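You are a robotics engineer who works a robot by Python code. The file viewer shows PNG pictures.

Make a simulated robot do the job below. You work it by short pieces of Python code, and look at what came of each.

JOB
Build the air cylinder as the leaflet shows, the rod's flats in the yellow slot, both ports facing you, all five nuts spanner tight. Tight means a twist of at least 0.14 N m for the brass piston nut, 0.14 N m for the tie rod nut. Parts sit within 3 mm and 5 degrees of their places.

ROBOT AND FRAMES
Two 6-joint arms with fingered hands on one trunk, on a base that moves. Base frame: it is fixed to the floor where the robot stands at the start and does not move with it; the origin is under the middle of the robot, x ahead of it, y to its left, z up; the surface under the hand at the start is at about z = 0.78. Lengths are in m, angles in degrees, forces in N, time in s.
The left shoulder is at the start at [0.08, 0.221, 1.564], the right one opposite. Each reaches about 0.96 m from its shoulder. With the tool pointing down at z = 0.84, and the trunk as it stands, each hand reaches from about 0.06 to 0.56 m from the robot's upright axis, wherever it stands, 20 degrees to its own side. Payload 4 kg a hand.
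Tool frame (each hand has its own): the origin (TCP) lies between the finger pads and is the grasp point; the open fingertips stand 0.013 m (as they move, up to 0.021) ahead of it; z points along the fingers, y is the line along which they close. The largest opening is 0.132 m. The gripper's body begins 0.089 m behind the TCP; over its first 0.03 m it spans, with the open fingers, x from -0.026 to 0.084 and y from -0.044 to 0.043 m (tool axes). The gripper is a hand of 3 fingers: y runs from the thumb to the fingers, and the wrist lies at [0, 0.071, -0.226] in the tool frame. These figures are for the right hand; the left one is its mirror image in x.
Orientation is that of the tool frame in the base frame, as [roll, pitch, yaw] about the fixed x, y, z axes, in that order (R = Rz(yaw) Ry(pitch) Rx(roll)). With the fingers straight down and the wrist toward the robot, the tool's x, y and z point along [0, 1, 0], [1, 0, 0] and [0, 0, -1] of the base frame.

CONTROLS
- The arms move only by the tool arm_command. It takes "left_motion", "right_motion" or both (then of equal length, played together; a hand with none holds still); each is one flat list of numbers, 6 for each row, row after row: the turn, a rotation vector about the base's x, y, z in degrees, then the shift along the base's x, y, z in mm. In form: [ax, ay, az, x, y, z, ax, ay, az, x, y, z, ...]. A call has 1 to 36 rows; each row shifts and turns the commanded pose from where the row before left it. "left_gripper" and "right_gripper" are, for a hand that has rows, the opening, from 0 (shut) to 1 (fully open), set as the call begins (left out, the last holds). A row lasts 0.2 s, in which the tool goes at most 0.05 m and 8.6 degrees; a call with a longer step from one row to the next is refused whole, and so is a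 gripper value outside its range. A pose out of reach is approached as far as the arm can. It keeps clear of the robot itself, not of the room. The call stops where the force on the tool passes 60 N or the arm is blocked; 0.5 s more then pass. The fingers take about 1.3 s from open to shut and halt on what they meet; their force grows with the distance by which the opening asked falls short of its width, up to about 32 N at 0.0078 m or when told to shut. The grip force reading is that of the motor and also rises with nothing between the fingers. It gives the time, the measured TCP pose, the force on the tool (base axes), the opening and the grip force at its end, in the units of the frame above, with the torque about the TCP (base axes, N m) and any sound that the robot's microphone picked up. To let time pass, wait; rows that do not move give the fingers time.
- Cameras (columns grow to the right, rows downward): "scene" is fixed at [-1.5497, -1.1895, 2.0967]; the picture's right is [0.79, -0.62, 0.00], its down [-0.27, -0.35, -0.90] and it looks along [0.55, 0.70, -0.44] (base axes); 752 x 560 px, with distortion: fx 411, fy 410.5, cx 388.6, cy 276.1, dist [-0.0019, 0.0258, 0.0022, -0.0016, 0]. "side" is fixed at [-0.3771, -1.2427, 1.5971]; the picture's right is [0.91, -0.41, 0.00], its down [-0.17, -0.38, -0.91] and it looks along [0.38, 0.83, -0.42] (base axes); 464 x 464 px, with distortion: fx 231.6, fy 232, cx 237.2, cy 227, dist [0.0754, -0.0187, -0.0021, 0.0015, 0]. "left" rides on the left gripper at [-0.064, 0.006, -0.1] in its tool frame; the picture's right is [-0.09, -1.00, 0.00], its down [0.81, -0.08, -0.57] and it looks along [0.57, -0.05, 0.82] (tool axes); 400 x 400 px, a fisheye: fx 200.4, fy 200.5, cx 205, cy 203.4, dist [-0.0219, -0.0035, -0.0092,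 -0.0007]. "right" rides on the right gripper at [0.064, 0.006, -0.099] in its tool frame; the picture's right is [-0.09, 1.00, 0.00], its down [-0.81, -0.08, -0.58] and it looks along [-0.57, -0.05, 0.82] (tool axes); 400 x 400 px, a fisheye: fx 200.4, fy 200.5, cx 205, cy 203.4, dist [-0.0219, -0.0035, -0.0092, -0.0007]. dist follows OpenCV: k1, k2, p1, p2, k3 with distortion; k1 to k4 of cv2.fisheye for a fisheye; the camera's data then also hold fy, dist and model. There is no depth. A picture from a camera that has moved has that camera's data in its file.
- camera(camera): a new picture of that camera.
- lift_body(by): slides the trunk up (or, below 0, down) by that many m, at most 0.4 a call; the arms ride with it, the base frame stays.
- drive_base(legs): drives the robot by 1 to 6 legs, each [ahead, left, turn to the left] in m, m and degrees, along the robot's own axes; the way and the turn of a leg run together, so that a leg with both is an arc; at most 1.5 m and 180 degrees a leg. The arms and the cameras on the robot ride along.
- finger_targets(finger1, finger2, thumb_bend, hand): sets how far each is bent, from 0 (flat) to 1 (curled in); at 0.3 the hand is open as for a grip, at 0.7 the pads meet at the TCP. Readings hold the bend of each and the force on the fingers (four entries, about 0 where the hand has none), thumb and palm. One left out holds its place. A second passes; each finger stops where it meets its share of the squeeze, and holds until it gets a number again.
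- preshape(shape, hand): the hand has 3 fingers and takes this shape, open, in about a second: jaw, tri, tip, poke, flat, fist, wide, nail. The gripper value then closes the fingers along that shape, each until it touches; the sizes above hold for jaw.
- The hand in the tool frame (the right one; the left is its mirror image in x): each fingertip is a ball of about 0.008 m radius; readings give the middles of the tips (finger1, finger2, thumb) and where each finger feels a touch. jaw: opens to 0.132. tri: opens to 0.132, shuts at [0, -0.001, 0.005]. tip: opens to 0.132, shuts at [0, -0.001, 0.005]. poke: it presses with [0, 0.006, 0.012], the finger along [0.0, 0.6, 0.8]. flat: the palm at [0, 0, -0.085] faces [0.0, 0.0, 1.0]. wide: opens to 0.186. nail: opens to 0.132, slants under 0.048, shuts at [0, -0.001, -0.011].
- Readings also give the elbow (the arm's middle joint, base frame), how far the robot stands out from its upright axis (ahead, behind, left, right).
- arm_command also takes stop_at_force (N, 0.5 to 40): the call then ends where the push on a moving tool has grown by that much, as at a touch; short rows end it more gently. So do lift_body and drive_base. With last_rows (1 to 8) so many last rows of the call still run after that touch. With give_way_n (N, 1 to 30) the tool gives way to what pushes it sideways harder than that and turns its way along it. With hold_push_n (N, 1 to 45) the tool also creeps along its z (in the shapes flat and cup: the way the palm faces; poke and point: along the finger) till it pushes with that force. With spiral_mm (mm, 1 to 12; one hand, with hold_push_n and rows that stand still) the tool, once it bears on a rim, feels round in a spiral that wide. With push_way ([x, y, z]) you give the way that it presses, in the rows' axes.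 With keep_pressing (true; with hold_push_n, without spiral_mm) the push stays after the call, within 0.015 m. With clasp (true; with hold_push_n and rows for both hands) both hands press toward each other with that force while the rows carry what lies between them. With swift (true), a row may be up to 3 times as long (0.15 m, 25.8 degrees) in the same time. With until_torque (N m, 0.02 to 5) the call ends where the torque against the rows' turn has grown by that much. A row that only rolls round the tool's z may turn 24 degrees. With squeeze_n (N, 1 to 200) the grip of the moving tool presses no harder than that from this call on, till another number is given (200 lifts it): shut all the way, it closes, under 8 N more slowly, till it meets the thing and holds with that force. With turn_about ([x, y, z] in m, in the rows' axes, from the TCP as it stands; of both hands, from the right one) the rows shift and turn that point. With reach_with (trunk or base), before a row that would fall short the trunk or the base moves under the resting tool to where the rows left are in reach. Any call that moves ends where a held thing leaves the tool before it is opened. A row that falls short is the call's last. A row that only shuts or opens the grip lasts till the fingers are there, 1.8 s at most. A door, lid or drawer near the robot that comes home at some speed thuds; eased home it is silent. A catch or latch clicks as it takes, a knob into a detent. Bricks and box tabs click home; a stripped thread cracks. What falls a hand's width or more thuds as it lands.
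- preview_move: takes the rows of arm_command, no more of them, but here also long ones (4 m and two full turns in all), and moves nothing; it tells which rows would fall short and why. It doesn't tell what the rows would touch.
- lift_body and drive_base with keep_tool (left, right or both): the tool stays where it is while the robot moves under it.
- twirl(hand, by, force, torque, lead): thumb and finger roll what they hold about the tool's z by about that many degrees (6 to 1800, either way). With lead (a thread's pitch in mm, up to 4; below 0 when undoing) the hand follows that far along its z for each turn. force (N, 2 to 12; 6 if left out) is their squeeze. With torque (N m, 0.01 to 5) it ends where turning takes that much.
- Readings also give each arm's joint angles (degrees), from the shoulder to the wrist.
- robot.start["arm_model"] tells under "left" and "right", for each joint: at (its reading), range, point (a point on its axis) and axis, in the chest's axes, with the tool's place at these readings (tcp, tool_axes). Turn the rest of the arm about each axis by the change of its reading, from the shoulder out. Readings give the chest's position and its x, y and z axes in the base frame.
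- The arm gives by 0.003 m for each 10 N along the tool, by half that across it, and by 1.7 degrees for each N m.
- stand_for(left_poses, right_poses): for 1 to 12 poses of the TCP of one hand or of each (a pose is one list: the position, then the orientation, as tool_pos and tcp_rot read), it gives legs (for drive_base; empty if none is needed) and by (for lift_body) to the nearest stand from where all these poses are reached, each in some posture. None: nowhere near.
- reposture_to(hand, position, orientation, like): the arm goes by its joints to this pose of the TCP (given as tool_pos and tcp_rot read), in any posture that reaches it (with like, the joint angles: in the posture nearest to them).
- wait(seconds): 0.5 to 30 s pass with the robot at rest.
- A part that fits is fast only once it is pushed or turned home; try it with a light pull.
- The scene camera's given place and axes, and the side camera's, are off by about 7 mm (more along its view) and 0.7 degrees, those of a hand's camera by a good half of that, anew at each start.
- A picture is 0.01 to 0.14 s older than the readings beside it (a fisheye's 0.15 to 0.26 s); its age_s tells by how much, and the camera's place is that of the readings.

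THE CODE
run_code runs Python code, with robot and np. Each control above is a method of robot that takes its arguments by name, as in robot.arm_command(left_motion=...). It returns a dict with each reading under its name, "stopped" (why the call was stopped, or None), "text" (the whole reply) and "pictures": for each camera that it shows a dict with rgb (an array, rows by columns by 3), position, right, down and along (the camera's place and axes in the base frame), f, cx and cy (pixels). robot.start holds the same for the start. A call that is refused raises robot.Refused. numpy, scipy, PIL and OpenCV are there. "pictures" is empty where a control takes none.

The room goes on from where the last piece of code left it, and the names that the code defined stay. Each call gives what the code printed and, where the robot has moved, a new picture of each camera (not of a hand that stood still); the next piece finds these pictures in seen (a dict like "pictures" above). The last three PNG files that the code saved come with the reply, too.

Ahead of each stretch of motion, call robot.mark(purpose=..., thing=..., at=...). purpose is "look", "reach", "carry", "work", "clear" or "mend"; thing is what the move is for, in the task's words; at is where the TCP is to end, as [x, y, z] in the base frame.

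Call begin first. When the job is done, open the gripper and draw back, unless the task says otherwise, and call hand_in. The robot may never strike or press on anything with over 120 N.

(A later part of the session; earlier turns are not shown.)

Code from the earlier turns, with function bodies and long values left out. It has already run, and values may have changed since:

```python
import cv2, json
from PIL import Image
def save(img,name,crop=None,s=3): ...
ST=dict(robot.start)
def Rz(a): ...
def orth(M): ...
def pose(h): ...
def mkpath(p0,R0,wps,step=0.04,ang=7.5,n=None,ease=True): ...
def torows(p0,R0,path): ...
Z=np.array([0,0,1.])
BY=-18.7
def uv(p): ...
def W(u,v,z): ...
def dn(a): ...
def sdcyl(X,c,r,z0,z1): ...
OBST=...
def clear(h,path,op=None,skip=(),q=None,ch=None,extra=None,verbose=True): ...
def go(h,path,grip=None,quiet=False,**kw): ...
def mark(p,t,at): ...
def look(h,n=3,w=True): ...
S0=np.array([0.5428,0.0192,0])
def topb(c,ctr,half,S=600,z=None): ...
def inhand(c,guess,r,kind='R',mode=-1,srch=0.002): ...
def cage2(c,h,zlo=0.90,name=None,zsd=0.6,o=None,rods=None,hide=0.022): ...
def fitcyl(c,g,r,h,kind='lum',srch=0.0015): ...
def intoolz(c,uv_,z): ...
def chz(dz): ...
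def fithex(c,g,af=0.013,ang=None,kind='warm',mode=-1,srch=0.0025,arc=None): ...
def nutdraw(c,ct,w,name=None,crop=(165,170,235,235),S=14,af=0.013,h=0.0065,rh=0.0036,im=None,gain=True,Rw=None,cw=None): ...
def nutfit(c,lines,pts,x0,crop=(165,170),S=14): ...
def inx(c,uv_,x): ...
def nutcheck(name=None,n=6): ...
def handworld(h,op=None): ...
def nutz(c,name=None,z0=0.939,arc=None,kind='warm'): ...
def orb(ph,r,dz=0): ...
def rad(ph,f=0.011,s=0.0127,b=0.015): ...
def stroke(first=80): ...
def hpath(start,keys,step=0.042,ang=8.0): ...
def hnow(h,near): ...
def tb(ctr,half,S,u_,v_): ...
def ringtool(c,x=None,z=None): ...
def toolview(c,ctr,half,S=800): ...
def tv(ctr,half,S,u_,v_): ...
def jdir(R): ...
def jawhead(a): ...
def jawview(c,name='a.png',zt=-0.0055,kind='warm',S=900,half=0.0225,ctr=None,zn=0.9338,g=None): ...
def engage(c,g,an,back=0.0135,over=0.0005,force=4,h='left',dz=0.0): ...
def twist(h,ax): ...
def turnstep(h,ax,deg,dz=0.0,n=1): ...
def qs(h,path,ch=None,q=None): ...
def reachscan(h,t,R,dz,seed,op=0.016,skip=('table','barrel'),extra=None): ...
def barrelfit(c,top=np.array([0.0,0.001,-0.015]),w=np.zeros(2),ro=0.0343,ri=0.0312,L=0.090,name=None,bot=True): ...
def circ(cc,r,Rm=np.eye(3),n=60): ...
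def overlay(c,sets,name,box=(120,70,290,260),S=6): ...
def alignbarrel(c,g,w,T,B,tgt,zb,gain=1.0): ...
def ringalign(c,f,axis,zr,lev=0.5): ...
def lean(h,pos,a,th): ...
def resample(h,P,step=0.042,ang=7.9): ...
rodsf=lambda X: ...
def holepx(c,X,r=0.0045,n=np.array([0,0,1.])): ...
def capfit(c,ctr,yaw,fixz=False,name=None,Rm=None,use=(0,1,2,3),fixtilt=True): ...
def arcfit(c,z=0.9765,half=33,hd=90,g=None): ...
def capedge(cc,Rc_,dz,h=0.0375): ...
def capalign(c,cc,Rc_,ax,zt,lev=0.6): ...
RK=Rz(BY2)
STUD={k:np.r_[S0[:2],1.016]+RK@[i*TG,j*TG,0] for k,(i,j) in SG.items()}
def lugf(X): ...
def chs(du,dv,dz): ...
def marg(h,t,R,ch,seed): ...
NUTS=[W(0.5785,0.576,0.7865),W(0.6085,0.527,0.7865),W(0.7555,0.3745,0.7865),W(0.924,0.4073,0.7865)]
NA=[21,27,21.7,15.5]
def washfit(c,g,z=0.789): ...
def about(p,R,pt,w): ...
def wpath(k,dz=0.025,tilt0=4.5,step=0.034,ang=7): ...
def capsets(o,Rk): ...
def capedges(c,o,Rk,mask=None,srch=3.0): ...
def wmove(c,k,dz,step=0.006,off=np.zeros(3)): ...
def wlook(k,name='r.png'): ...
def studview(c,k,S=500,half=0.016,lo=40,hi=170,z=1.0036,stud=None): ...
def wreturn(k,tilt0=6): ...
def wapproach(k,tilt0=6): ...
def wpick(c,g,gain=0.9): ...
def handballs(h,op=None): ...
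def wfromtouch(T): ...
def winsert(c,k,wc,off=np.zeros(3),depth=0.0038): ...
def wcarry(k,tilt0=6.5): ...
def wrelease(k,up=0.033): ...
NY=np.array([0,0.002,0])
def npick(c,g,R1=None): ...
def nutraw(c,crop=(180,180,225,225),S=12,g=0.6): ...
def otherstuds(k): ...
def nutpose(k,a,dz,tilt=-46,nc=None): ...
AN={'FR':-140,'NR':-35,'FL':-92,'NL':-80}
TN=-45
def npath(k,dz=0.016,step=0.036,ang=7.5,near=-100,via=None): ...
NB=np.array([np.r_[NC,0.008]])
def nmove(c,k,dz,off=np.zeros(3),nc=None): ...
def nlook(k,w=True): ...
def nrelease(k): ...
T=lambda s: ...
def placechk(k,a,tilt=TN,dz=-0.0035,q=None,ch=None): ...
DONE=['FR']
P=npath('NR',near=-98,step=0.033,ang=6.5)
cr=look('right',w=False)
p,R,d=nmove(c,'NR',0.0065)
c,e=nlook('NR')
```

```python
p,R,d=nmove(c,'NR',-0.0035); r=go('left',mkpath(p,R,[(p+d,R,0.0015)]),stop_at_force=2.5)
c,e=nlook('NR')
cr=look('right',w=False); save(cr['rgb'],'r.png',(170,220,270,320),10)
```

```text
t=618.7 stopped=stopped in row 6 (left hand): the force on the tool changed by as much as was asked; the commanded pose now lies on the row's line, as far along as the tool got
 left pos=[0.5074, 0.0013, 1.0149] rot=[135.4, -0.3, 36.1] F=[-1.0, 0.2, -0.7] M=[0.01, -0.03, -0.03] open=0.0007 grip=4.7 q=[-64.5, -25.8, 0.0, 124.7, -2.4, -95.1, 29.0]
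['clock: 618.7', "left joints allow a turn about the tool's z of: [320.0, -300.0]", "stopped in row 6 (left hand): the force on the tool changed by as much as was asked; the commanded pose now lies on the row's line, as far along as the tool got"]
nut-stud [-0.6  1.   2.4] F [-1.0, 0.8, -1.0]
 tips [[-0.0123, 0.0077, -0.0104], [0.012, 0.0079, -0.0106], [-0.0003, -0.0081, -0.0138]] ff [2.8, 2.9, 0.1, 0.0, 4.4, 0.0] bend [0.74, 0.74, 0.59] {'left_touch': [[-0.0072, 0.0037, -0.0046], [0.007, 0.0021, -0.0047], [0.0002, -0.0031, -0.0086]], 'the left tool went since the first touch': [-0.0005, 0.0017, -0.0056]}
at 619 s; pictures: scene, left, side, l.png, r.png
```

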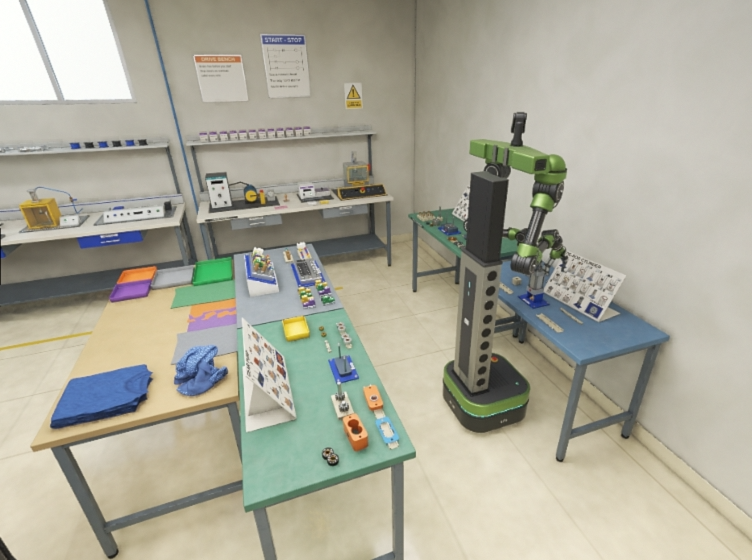

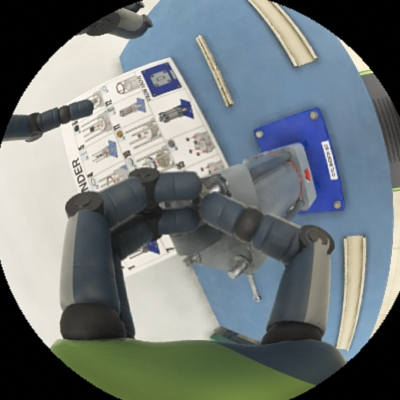

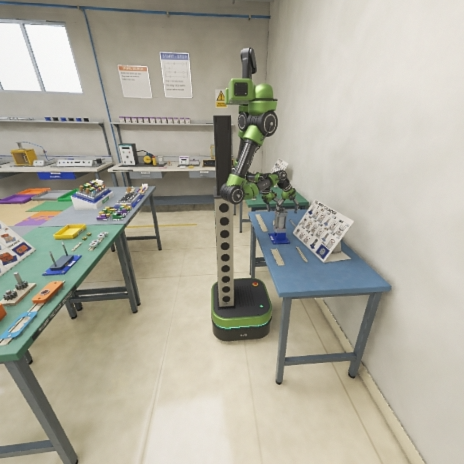

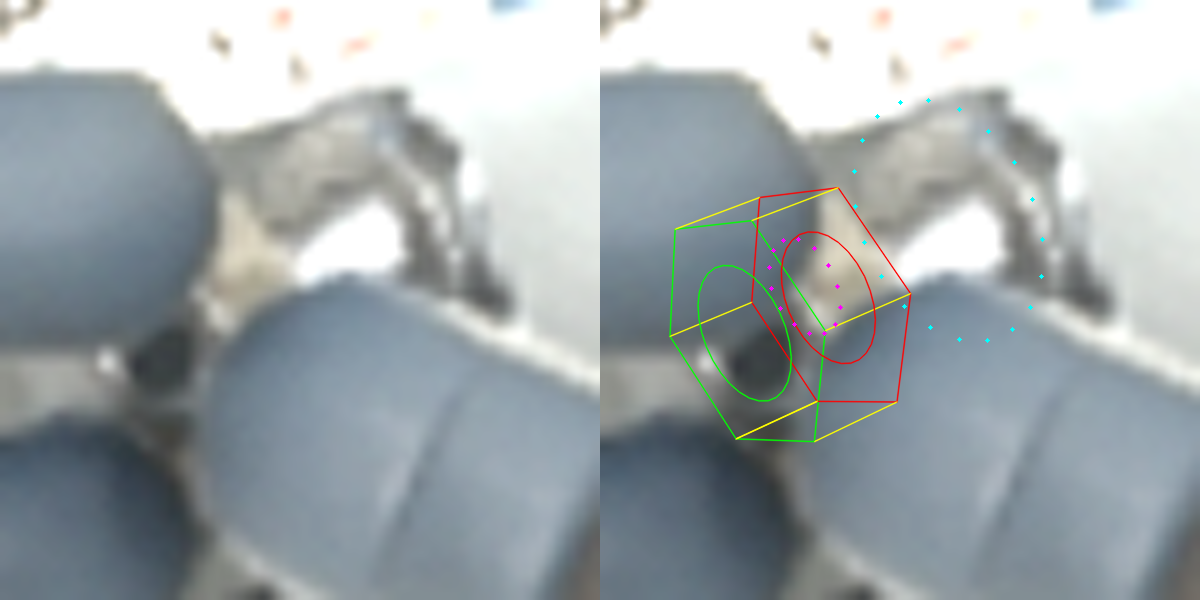

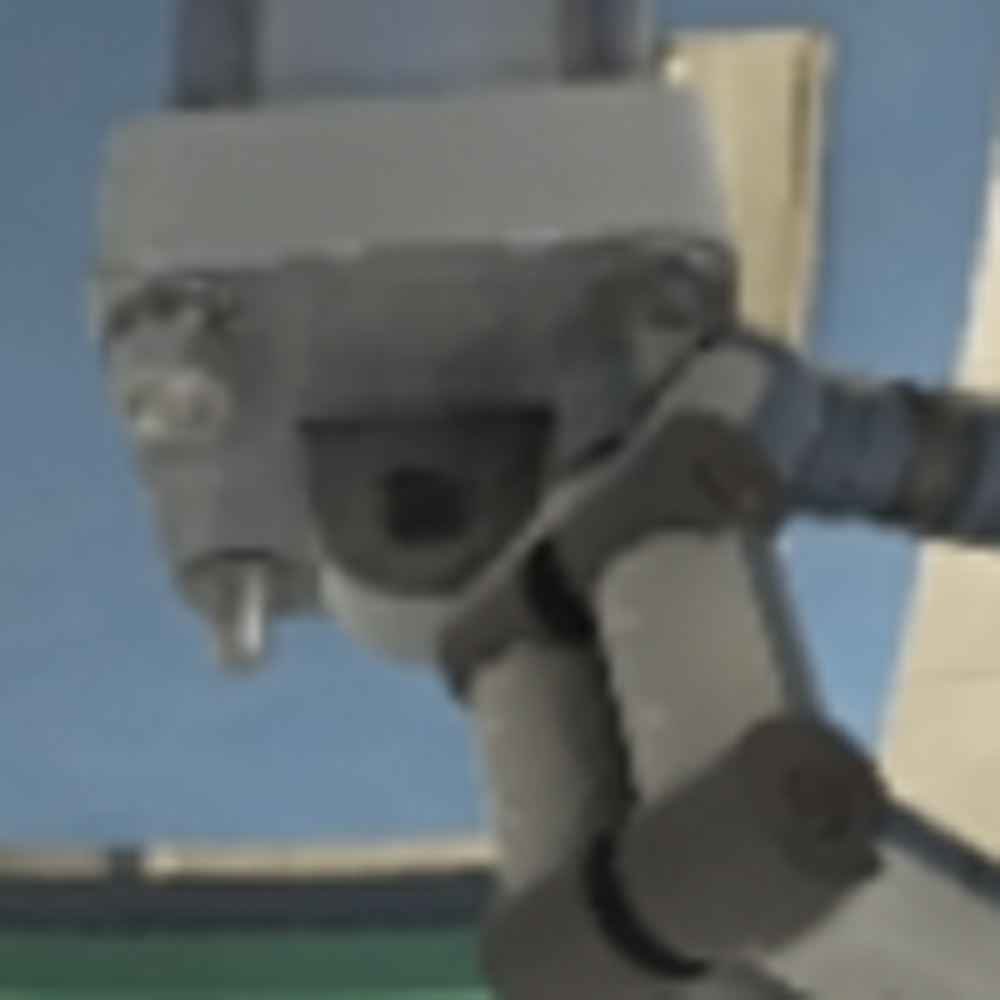

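```python
p,R,d=nmove(c,'NR',-0.0035); dl=d*[0.75,0.75,0]
r=go('left',mkpath(p,R,[(p+dl+0.0003*Z,R,0.001),(p+dl+d[2]*Z,R,0.0012)]),stop_at_force=3)
c,e=nlook('NR')
cr=look('right',w=False); save(cr['rgb'],'r.png',(170,220,270,320),10)
```

```text
t=621.3 stopped=stopped in row 7 (left hand): the force on the tool changed by as much as was asked; the commanded pose now lies on the row's line, as far along as the tool got
 left pos=[0.5078, 0.001, 1.0118] rot=[135.4, -0.3, 36.1] F=[-1.4, 1.7, -0.3] M=[0.02, -0.01, -0.02] open=0.0008 grip=5.0 q=[-64.4, -25.7, 0.0, 124.0, -2.4, -94.4, 29.0]
['clock: 621.3', "left joints allow a turn about the tool's z of: [320.0, -300.0]", "stopped in row 7 (left hand): the force on the tool changed by as much as was asked; the commanded pose now lies on the row's line, as far along as the tool got"]
nut-stud [-0.4  0.6 -0.9] F [-2.0, 2.1, -0.7]
 tips [[-0.0123, 0.0077, -0.0104], [0.0122, 0.007, -0.0111], [-0.0003, -0.0081, -0.0138]] ff [2.1, 2.2, 0.0, 0.1, 5.9, 0.0] bend [0.74, 0.75, 0.58] {'left_touch': [[-0.0074, 0.0029, -0.0046], [0.0072, 0.0023, -0.0041], [0.0003, -0.003, -0.0081]], 'the left tool went since the first touch': [-0.0005, 0.0017, -0.0056]}
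at 622 s; pictures: scene, left, side, l.png, r.png
```

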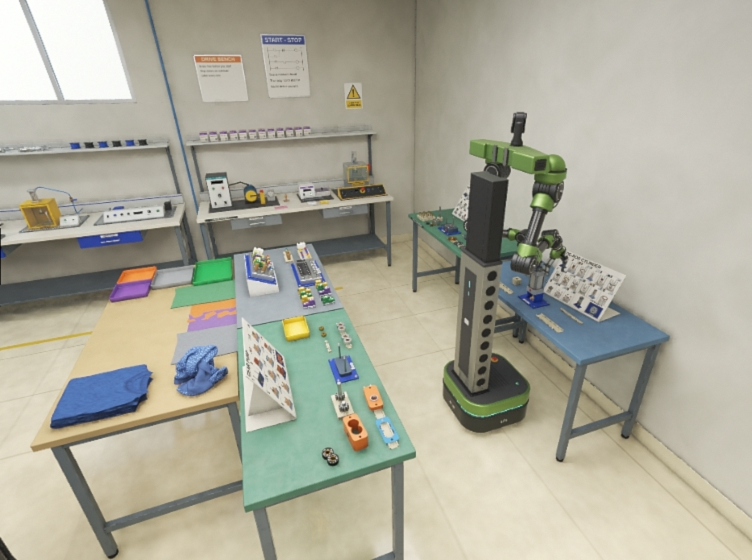

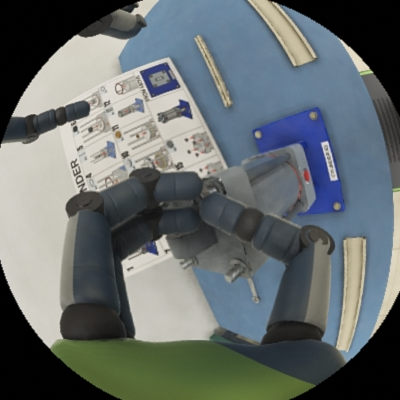

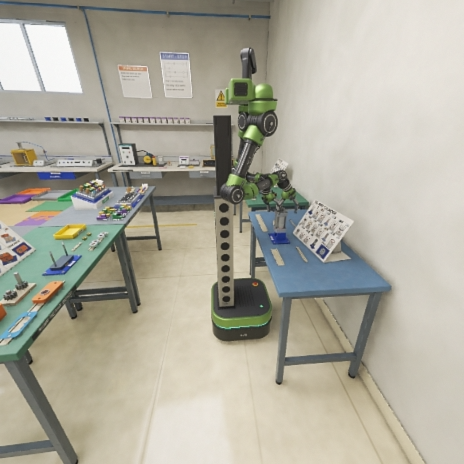

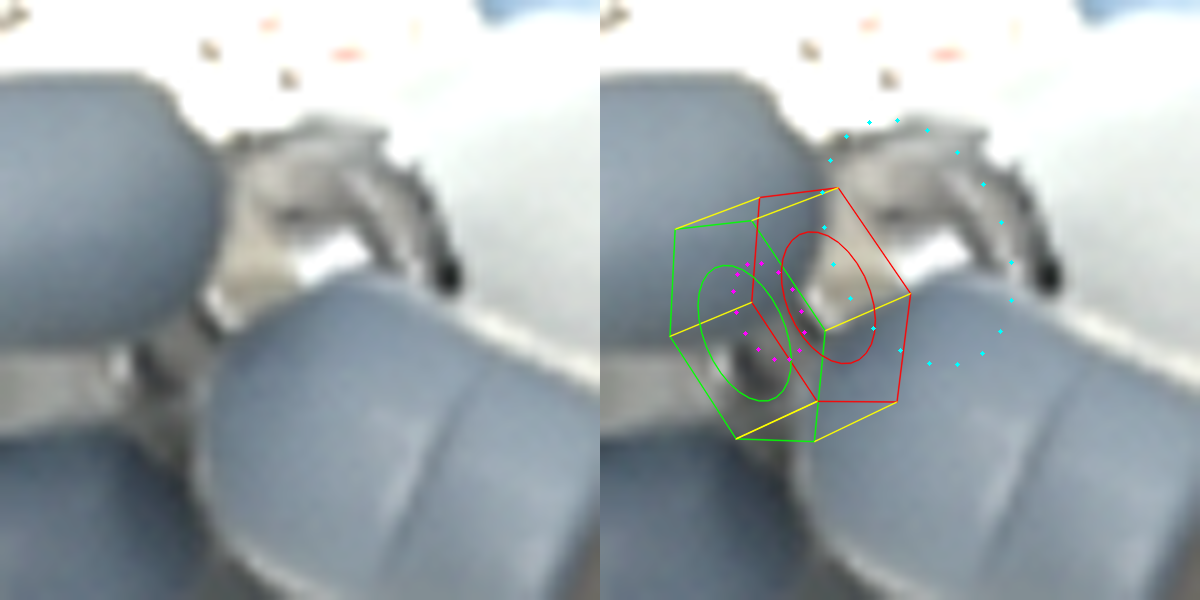

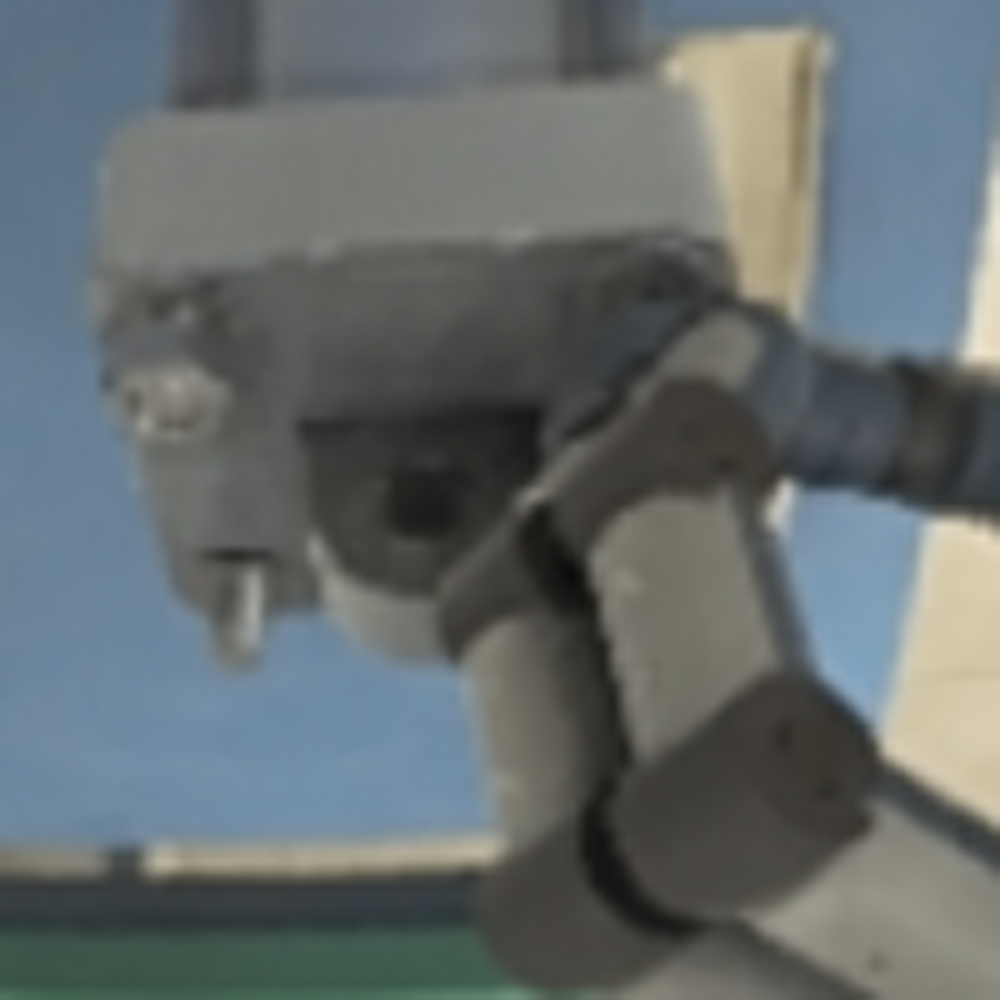

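```python
p,R=pose('left'); dl=np.array([-0.0005,0.0005,0])
r=go('left',mkpath(p,R,[(p+dl-0.0008*Z,R,0.002),(p+dl-0.0029*Z,R,0.0011)]),stop_at_force=3)
c,e=nlook('NR'); print(ST['left_mean force'])
```

```text
t=623.4 stopped=stopped in row 3 (left hand): the force on the tool changed by as much as was asked; the commanded pose now lies on the row's line, as far along as the tool got
 left pos=[0.5073, 0.0012, 1.0098] rot=[135.4, -0.3, 36.1] F=[-0.1, 1.4, 0.5] M=[0.0, -0.03, 0.0] open=0.0008 grip=4.8 q=[-64.6, -25.8, 0.0, 123.8, -2.4, -94.1, 29.2]
['clock: 623.4', "left joints allow a turn about the tool's z of: [320.0, -300.0]", "stopped in row 3 (left hand): the force on the tool changed by as much as was asked; the commanded pose now lies on the row's line, as far along as the tool got"]
nut-stud [-1.1  0.6 -3.2] F [-0.6, 1.4, 1.0]
 tips [[-0.0123, 0.0077, -0.0104], [0.0115, 0.0083, -0.0107], [-0.0003, -0.0081, -0.0138]] ff [2.6, 3.6, 0.0, 0.0, 5.4, 0.1] bend [0.74, 0.75, 0.58] {'left_touch': [[-0.0073, 0.0029, -0.005], [0.0076, 0.0015, -0.0032], [0.0001, -0.002, -0.0087]], 'the left tool went since the first touch': [-0.0005, 0.0017, -0.0056]}
[-0.4, 2.13, 0.24]
at 624 s; pictures: scene, side, l.png
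```

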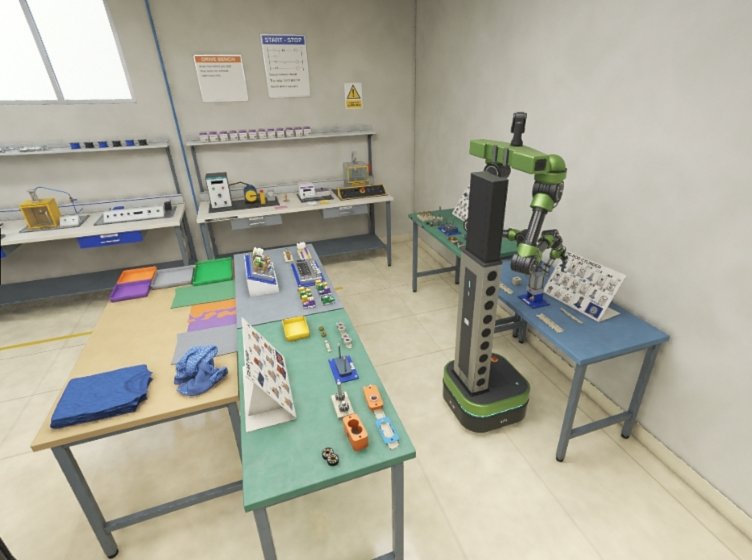

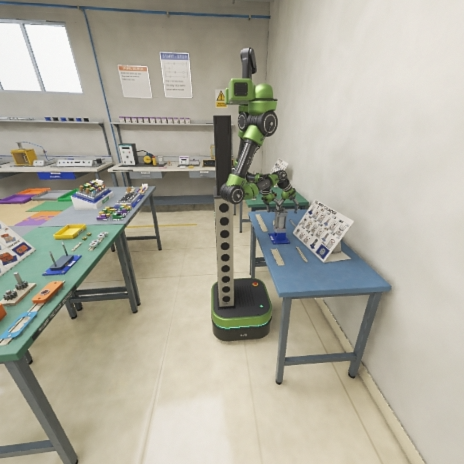

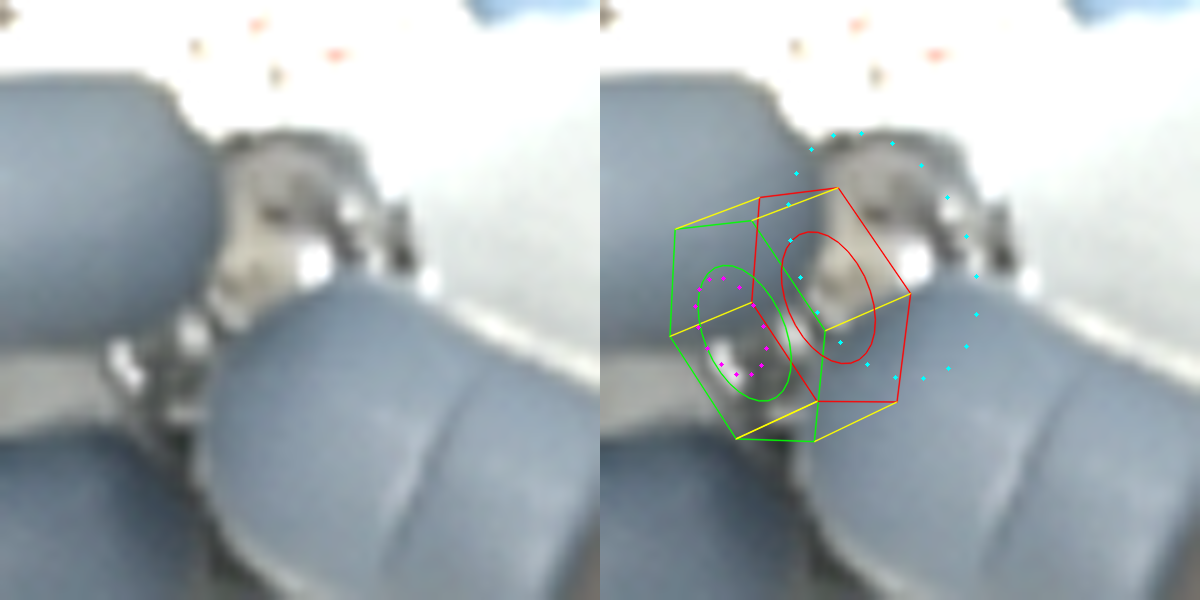

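```python
c,cr=nrelease('NR'); DONE.append('NR'); save(cr['rgb'],'r.png',(170,220,270,320),10)
```

```text
t=626.1 stopped=None
 left pos=[0.5029, 0.0066, 1.0444] rot=[135.4, -0.3, 36.1] F=[-0.1, 0.5, -0.3] M=[0.01, -0.01, 0.02] open=0.013 grip=0.1 q=[-65.7, -26.5, 0.0, 129.9, -2.5, -99.7, 30.0]
 tips [[-0.0119, 0.0141, -0.0108], [0.0124, 0.0141, -0.011], [-0.0003, -0.0163, -0.0121]] ff [0.0, 0.1, 0.0, 0.0, 0.1, 0.0] bend [0.72, 0.72, 0.52] {'left_touch': [[-0.0073, 0.0029, -0.005], [0.0076, 0.0015, -0.0032], [0.0001, -0.002, -0.0087]], 'the left tool went since the first touch': [-0.0005, 0.0017, -0.0056]}
at 627 s; pictures: scene, left, side, l.png, r.png
```

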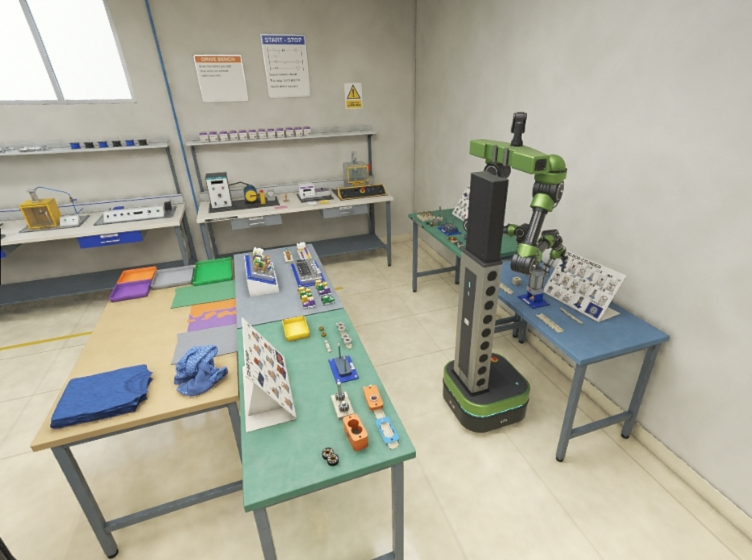

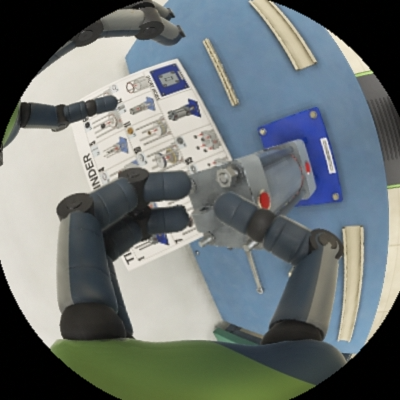

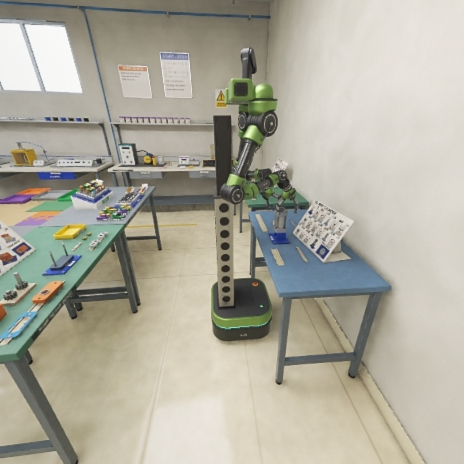

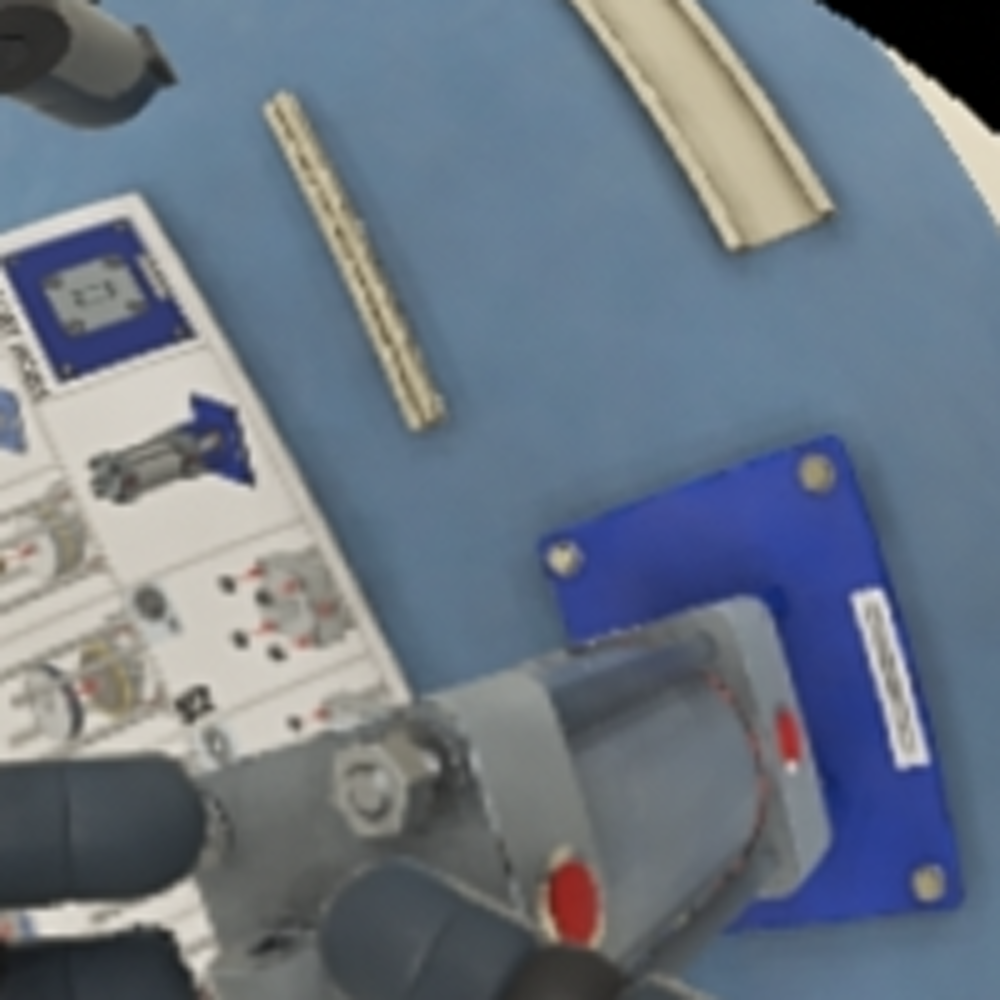

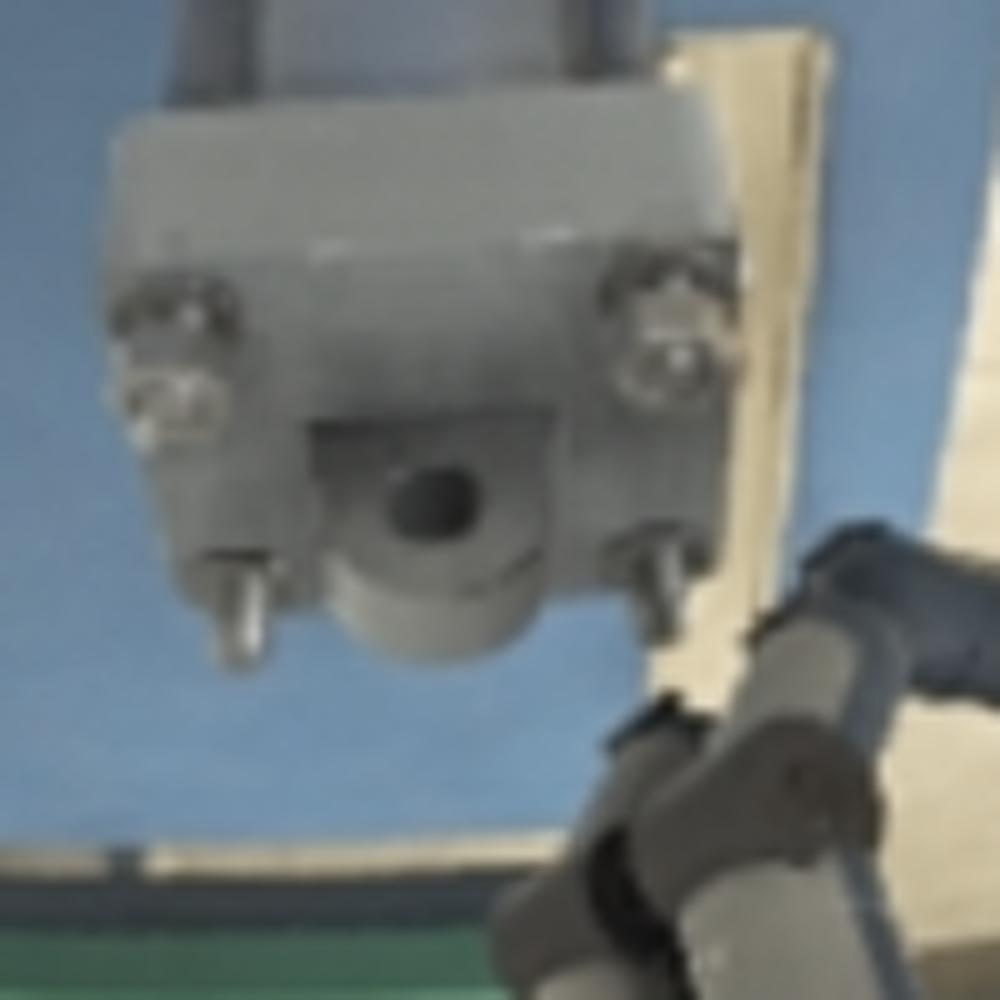

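```python
p,R=pose('left'); a0=hnow('left',-35); u0=uv(p); print(a0,u0)
a1=NA[2]-180; t=NUTS[2]-dn(a1)@NY; t[2]=0.7925; u1=uv(t)
print('reach', reachscan('left',t-0.016*Z,dn(a1),0,[0,10,0,60,-40,-60,-150],skip=('table',)))
keys=[(W(u0[0]-0.004,0.25,1.056),a0-8,T(0.92)),(W(0.545,0.385,1.01),-85,T(0.6)),(W(0.68,0.41,0.90),-135,T(0.2)),(W(u1[0]-0.004,u1[1]+0.006,0.83),a1+2,T(0.02)),(t+0.008*Z,a1,T(0))]
P=hpath((p,a0,T(1)),keys,step=0.038,ang=7.5)+[(t,dn(a1))]
clear('left',P,op=0.015); print(np.round(qs('left',P)).astype(int))
print('far nut')
for dz in (0,-0.04,-0.08,-0.10,-0.12,-0.14,-0.18):
    for a,seed in ((15.5,[0,40,0,40,0,-100,0]),(-44.5,[0,40,0,40,-30,-90,-50]),(-104.5,[0,30,0,40,-50,-60,-100]),(-164.5,[0,30,0,40,-40,-30,-150]),(-224.5,[0,30,0,40,40,-30,150]),(-284.5,[0,30,0,40,50,-60,80])):
        tt=NUTS[3]-dn(a)@NY; tt[2]=0.7765
        s=reachscan('left',tt,dn(a),dz,seed,skip=('table',))
        if s: print(dz,a,s)
```

```text
-35.32303920065448 [0.4744 0.1676 1.0443]
reach (array([ -10,   14,    0,   45,  -42,  -30, -117]), {'leaflet': 0.023})
left 21 rows; ikerr 0.0 jump 22 margin 8 [ -10   12    0   51  -37  -34 -122] {'table': (0.014, 20), 'leaflet': (0.028, 20), 'cage': (0.029, 0), 'lug': (0.037, 0), 'cap': (0.041, 0)}
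[[ -58  -32    0  134   -1  -99   20    0]
 [ -48  -36    0  138    0 -100    6    0]
 [ -33  -38    0  139    0 -101  -15    0]
 [ -19  -37    0  138   -2 -104  -36    0]
 [  -9  -33    0  136   -4 -106  -54    0]
 [  -3  -29    0  133   -7 -106  -67    0]
 [   0  -25    0  129  -10 -106  -78    0]
 [   1  -22    0  126  -12 -105  -86    0]
 [   1  -19    0  122  -15 -103  -93    0]
 [   0  -16    0  118  -17 -100  -98    0]
 [  -1  -13    0  114  -19  -96 -104    0]
 [  -2  -11    0  109  -21  -92 -109    0]
 [  -3   -9    0  104  -22  -87 -113    0]
 [  -4   -6    0   99  -23  -81 -117    0]
 [  -5   -4    0   94  -24  -74 -121    0]
 [  -5   -2    0   89  -25  -67 -125    0]
 [  -6    1    0   83  -26  -60 -128    0]
 [  -8    4    0   75  -28  -53 -130    0]
 [  -9    7    0   66  -30  -44 -130    0]
 [ -10   11    0   54  -36  -35 -124    0]
 [ -10   12    0   51  -37  -34 -122    0]]
far nut
-0.12 -164.5 (array([  -3,   40,    0,   24,  -25,  -28, -143]), {'wall': -0.022, 'leaflet': 0.045})
-0.14 -164.5 (array([  -3,   36,    0,   36,  -21,  -35, -149]), {'wall': -0.022, 'leaflet': 0.045})
-0.14 -224.5 (array([  4,  44,   0,  20,  43, -44, 106]), {'wall': -0.013})
-0.18 -164.5 (array([  -3,   32,    0,   50,  -17,  -45, -153]), {'wall': -0.022, 'leaflet': 0.046})
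-0.18 -224.5 (array([  4,  36,   0,  42,  36, -55, 117]), {'wall': -0.013})
at 627 s; pictures: none, as the robot has not moved
```

```python
P=hpath((p,a0,T(1)),keys,step=0.036,ang=7.5)+[(t,dn(a1))]
P=[(0.5*(p+P[0][0]),orth(0.5*(R+P[0][1])))]+P
clear('left',P,op=0.015)
mark('reach','tie rod nut',t)
r=go('left',P,grip=0.015/0.132)
c=look('left'); g,af,an,e=fithex(c,NUTS[2],kind='lum',mode=-1); print(uv(g),af,an-BY,e,'tool',uv(c['toolb'][0]))
im,res=topb(c,g,0.02,700); Image.fromarray(im).save('a.png')
Rw=Rz(an-90)@np.diag([1,-1,-1.])
Image.fromarray(nutdraw(c,None,None,crop=(175,150,235,210),S=12,Rw=Rw,cw=g-0.00325*Z)).save('l.png')
save(c['rgb'],'r.png',None,3); cN2=c
```

```text
left 22 rows; ikerr 0.0 jump 22 margin 8 [ -10   12    0   51  -37  -34 -122] {'table': (0.014, 21), 'leaflet': (0.028, 21), 'cage': (0.029, 1), 'lug': (0.032, 0), 'cap': (0.037, 0)}
t=632.1 stopped=None
 left pos=[0.839, 0.113, 0.7918] rot=[179.8, 0.1, -86.7] F=[0.7, -0.1, 0.1] M=[0.0, -0.01, -0.02] open=0.0152 grip=0.0 q=[-10.1, 11.0, 0.0, 53.0, -37.2, -34.6, -122.3]
[0.7581 0.3738 0.7865] 0.012965462411750754 21.74634950076864 0.10660368580058721 tool [0.7583 0.3755 0.7926]
at 633 s; pictures: scene, left, side, a.png, l.png, r.png
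```

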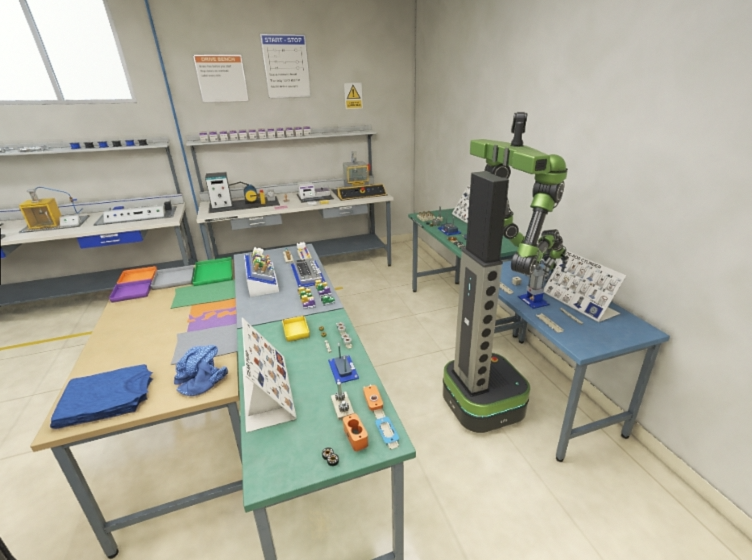

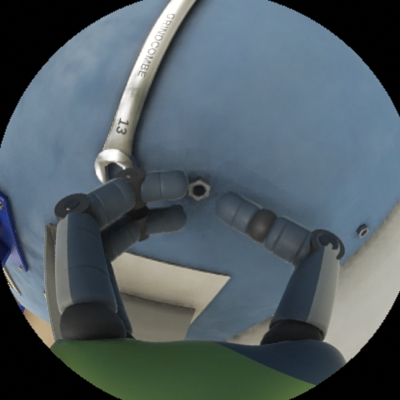

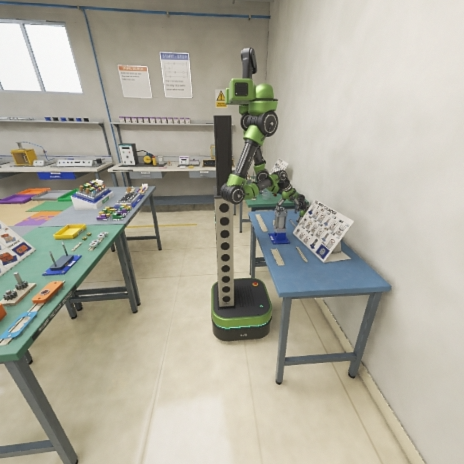

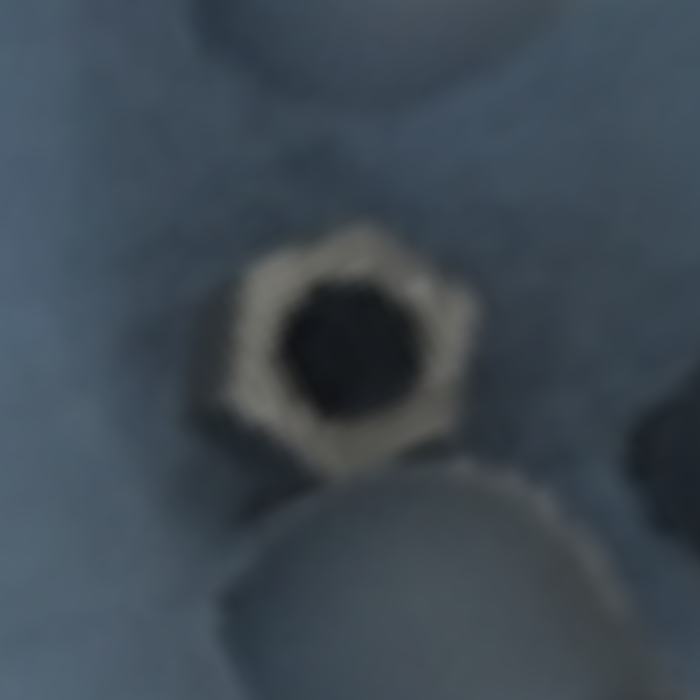

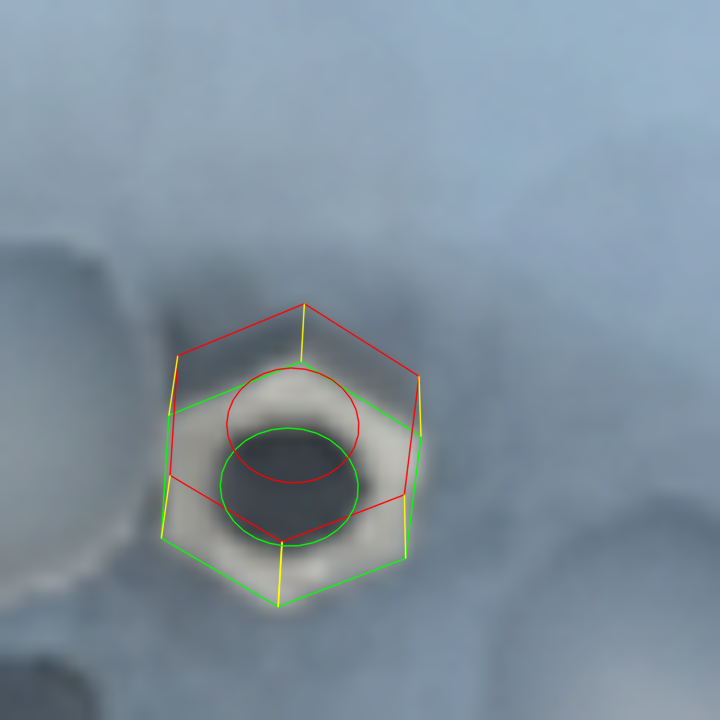

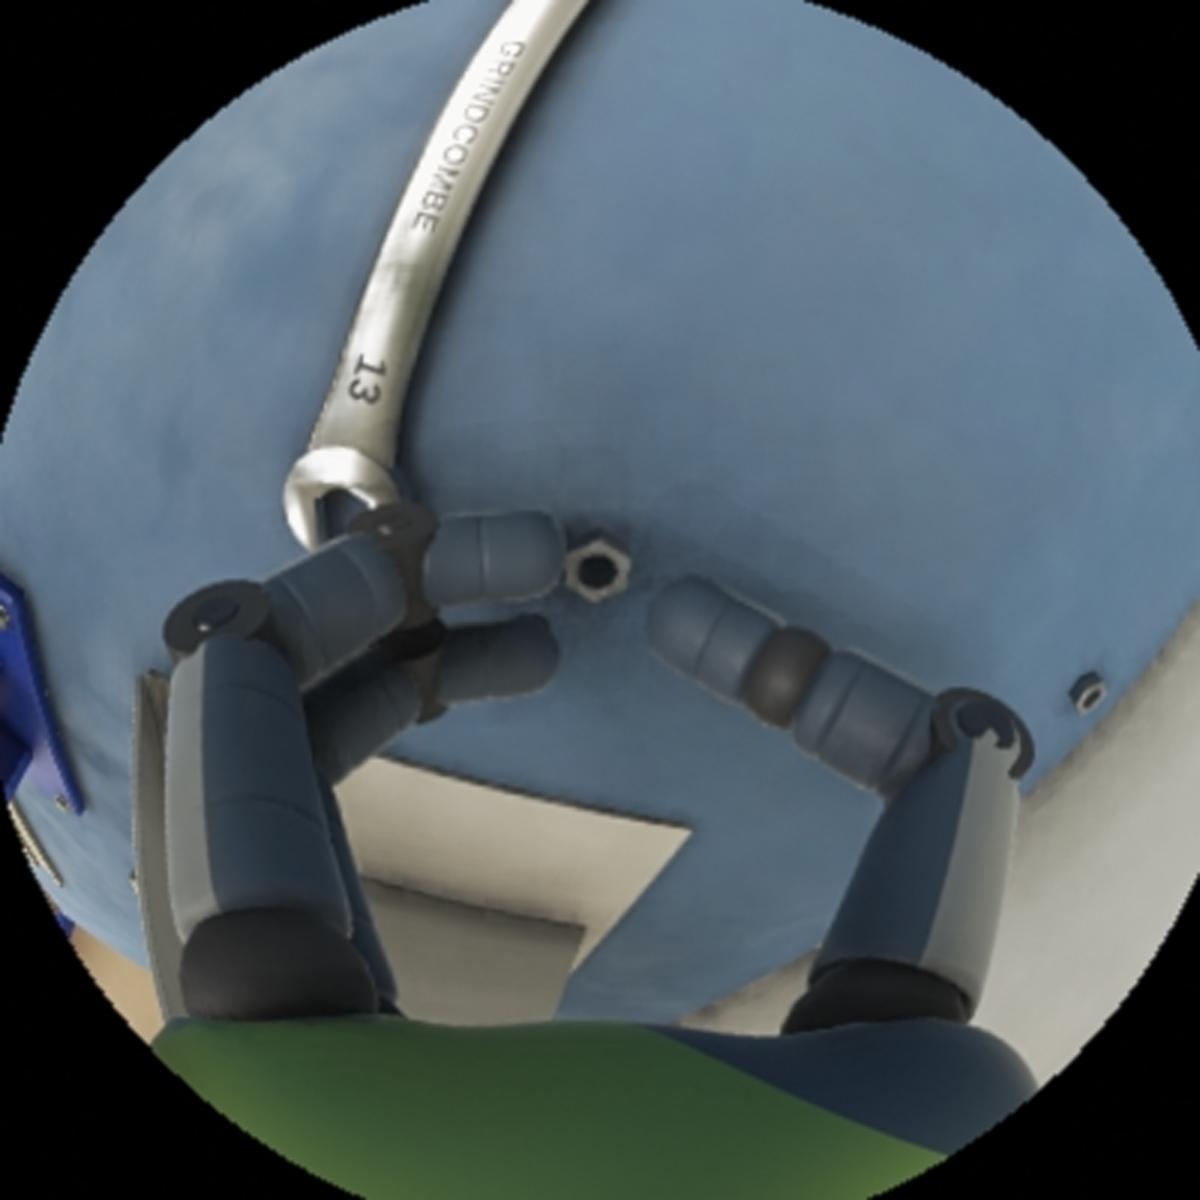

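```python
ctr=W(0.725,0.37,0.7855); im,res=topb(c,ctr,0.05,1000)
def px(X): u=uv(X)-uv(ctr); return (int(500-u[1]/res),int(500-u[0]/res))
pb,Rb=c['toolb']
for a_,op_,col in ((a1,0.015,(255,0,0)),(a1+12,0.010,(0,255,0))):
    Rr=dn(a_); tt=g-Rr@NY; tt[2]=0.7776
    B=handballs('left',op_); X=B[:,:3]@Rr.T+tt
    for x,rr in zip(X,B[:,3]):
        h_=x[2]-0.7855
        if h_<rr: cv2.circle(im,px(x),int(np.sqrt(rr**2-h_**2)/res),col,1)
Image.fromarray(im).save('a.png')
B=handballs('left',0.015); overlay(c,[(B[:34,:3]@Rb.T+pb,(255,255,0))],'l.png',(50,140,270,260),5)
print(ST['left_fingertips'])
```

```text
[[-0.0115, 0.0146, -0.0113], [0.0117, 0.0155, -0.0115], [0.0003, -0.0177, -0.0115]]
at 633 s; pictures: a.png, l.png
```

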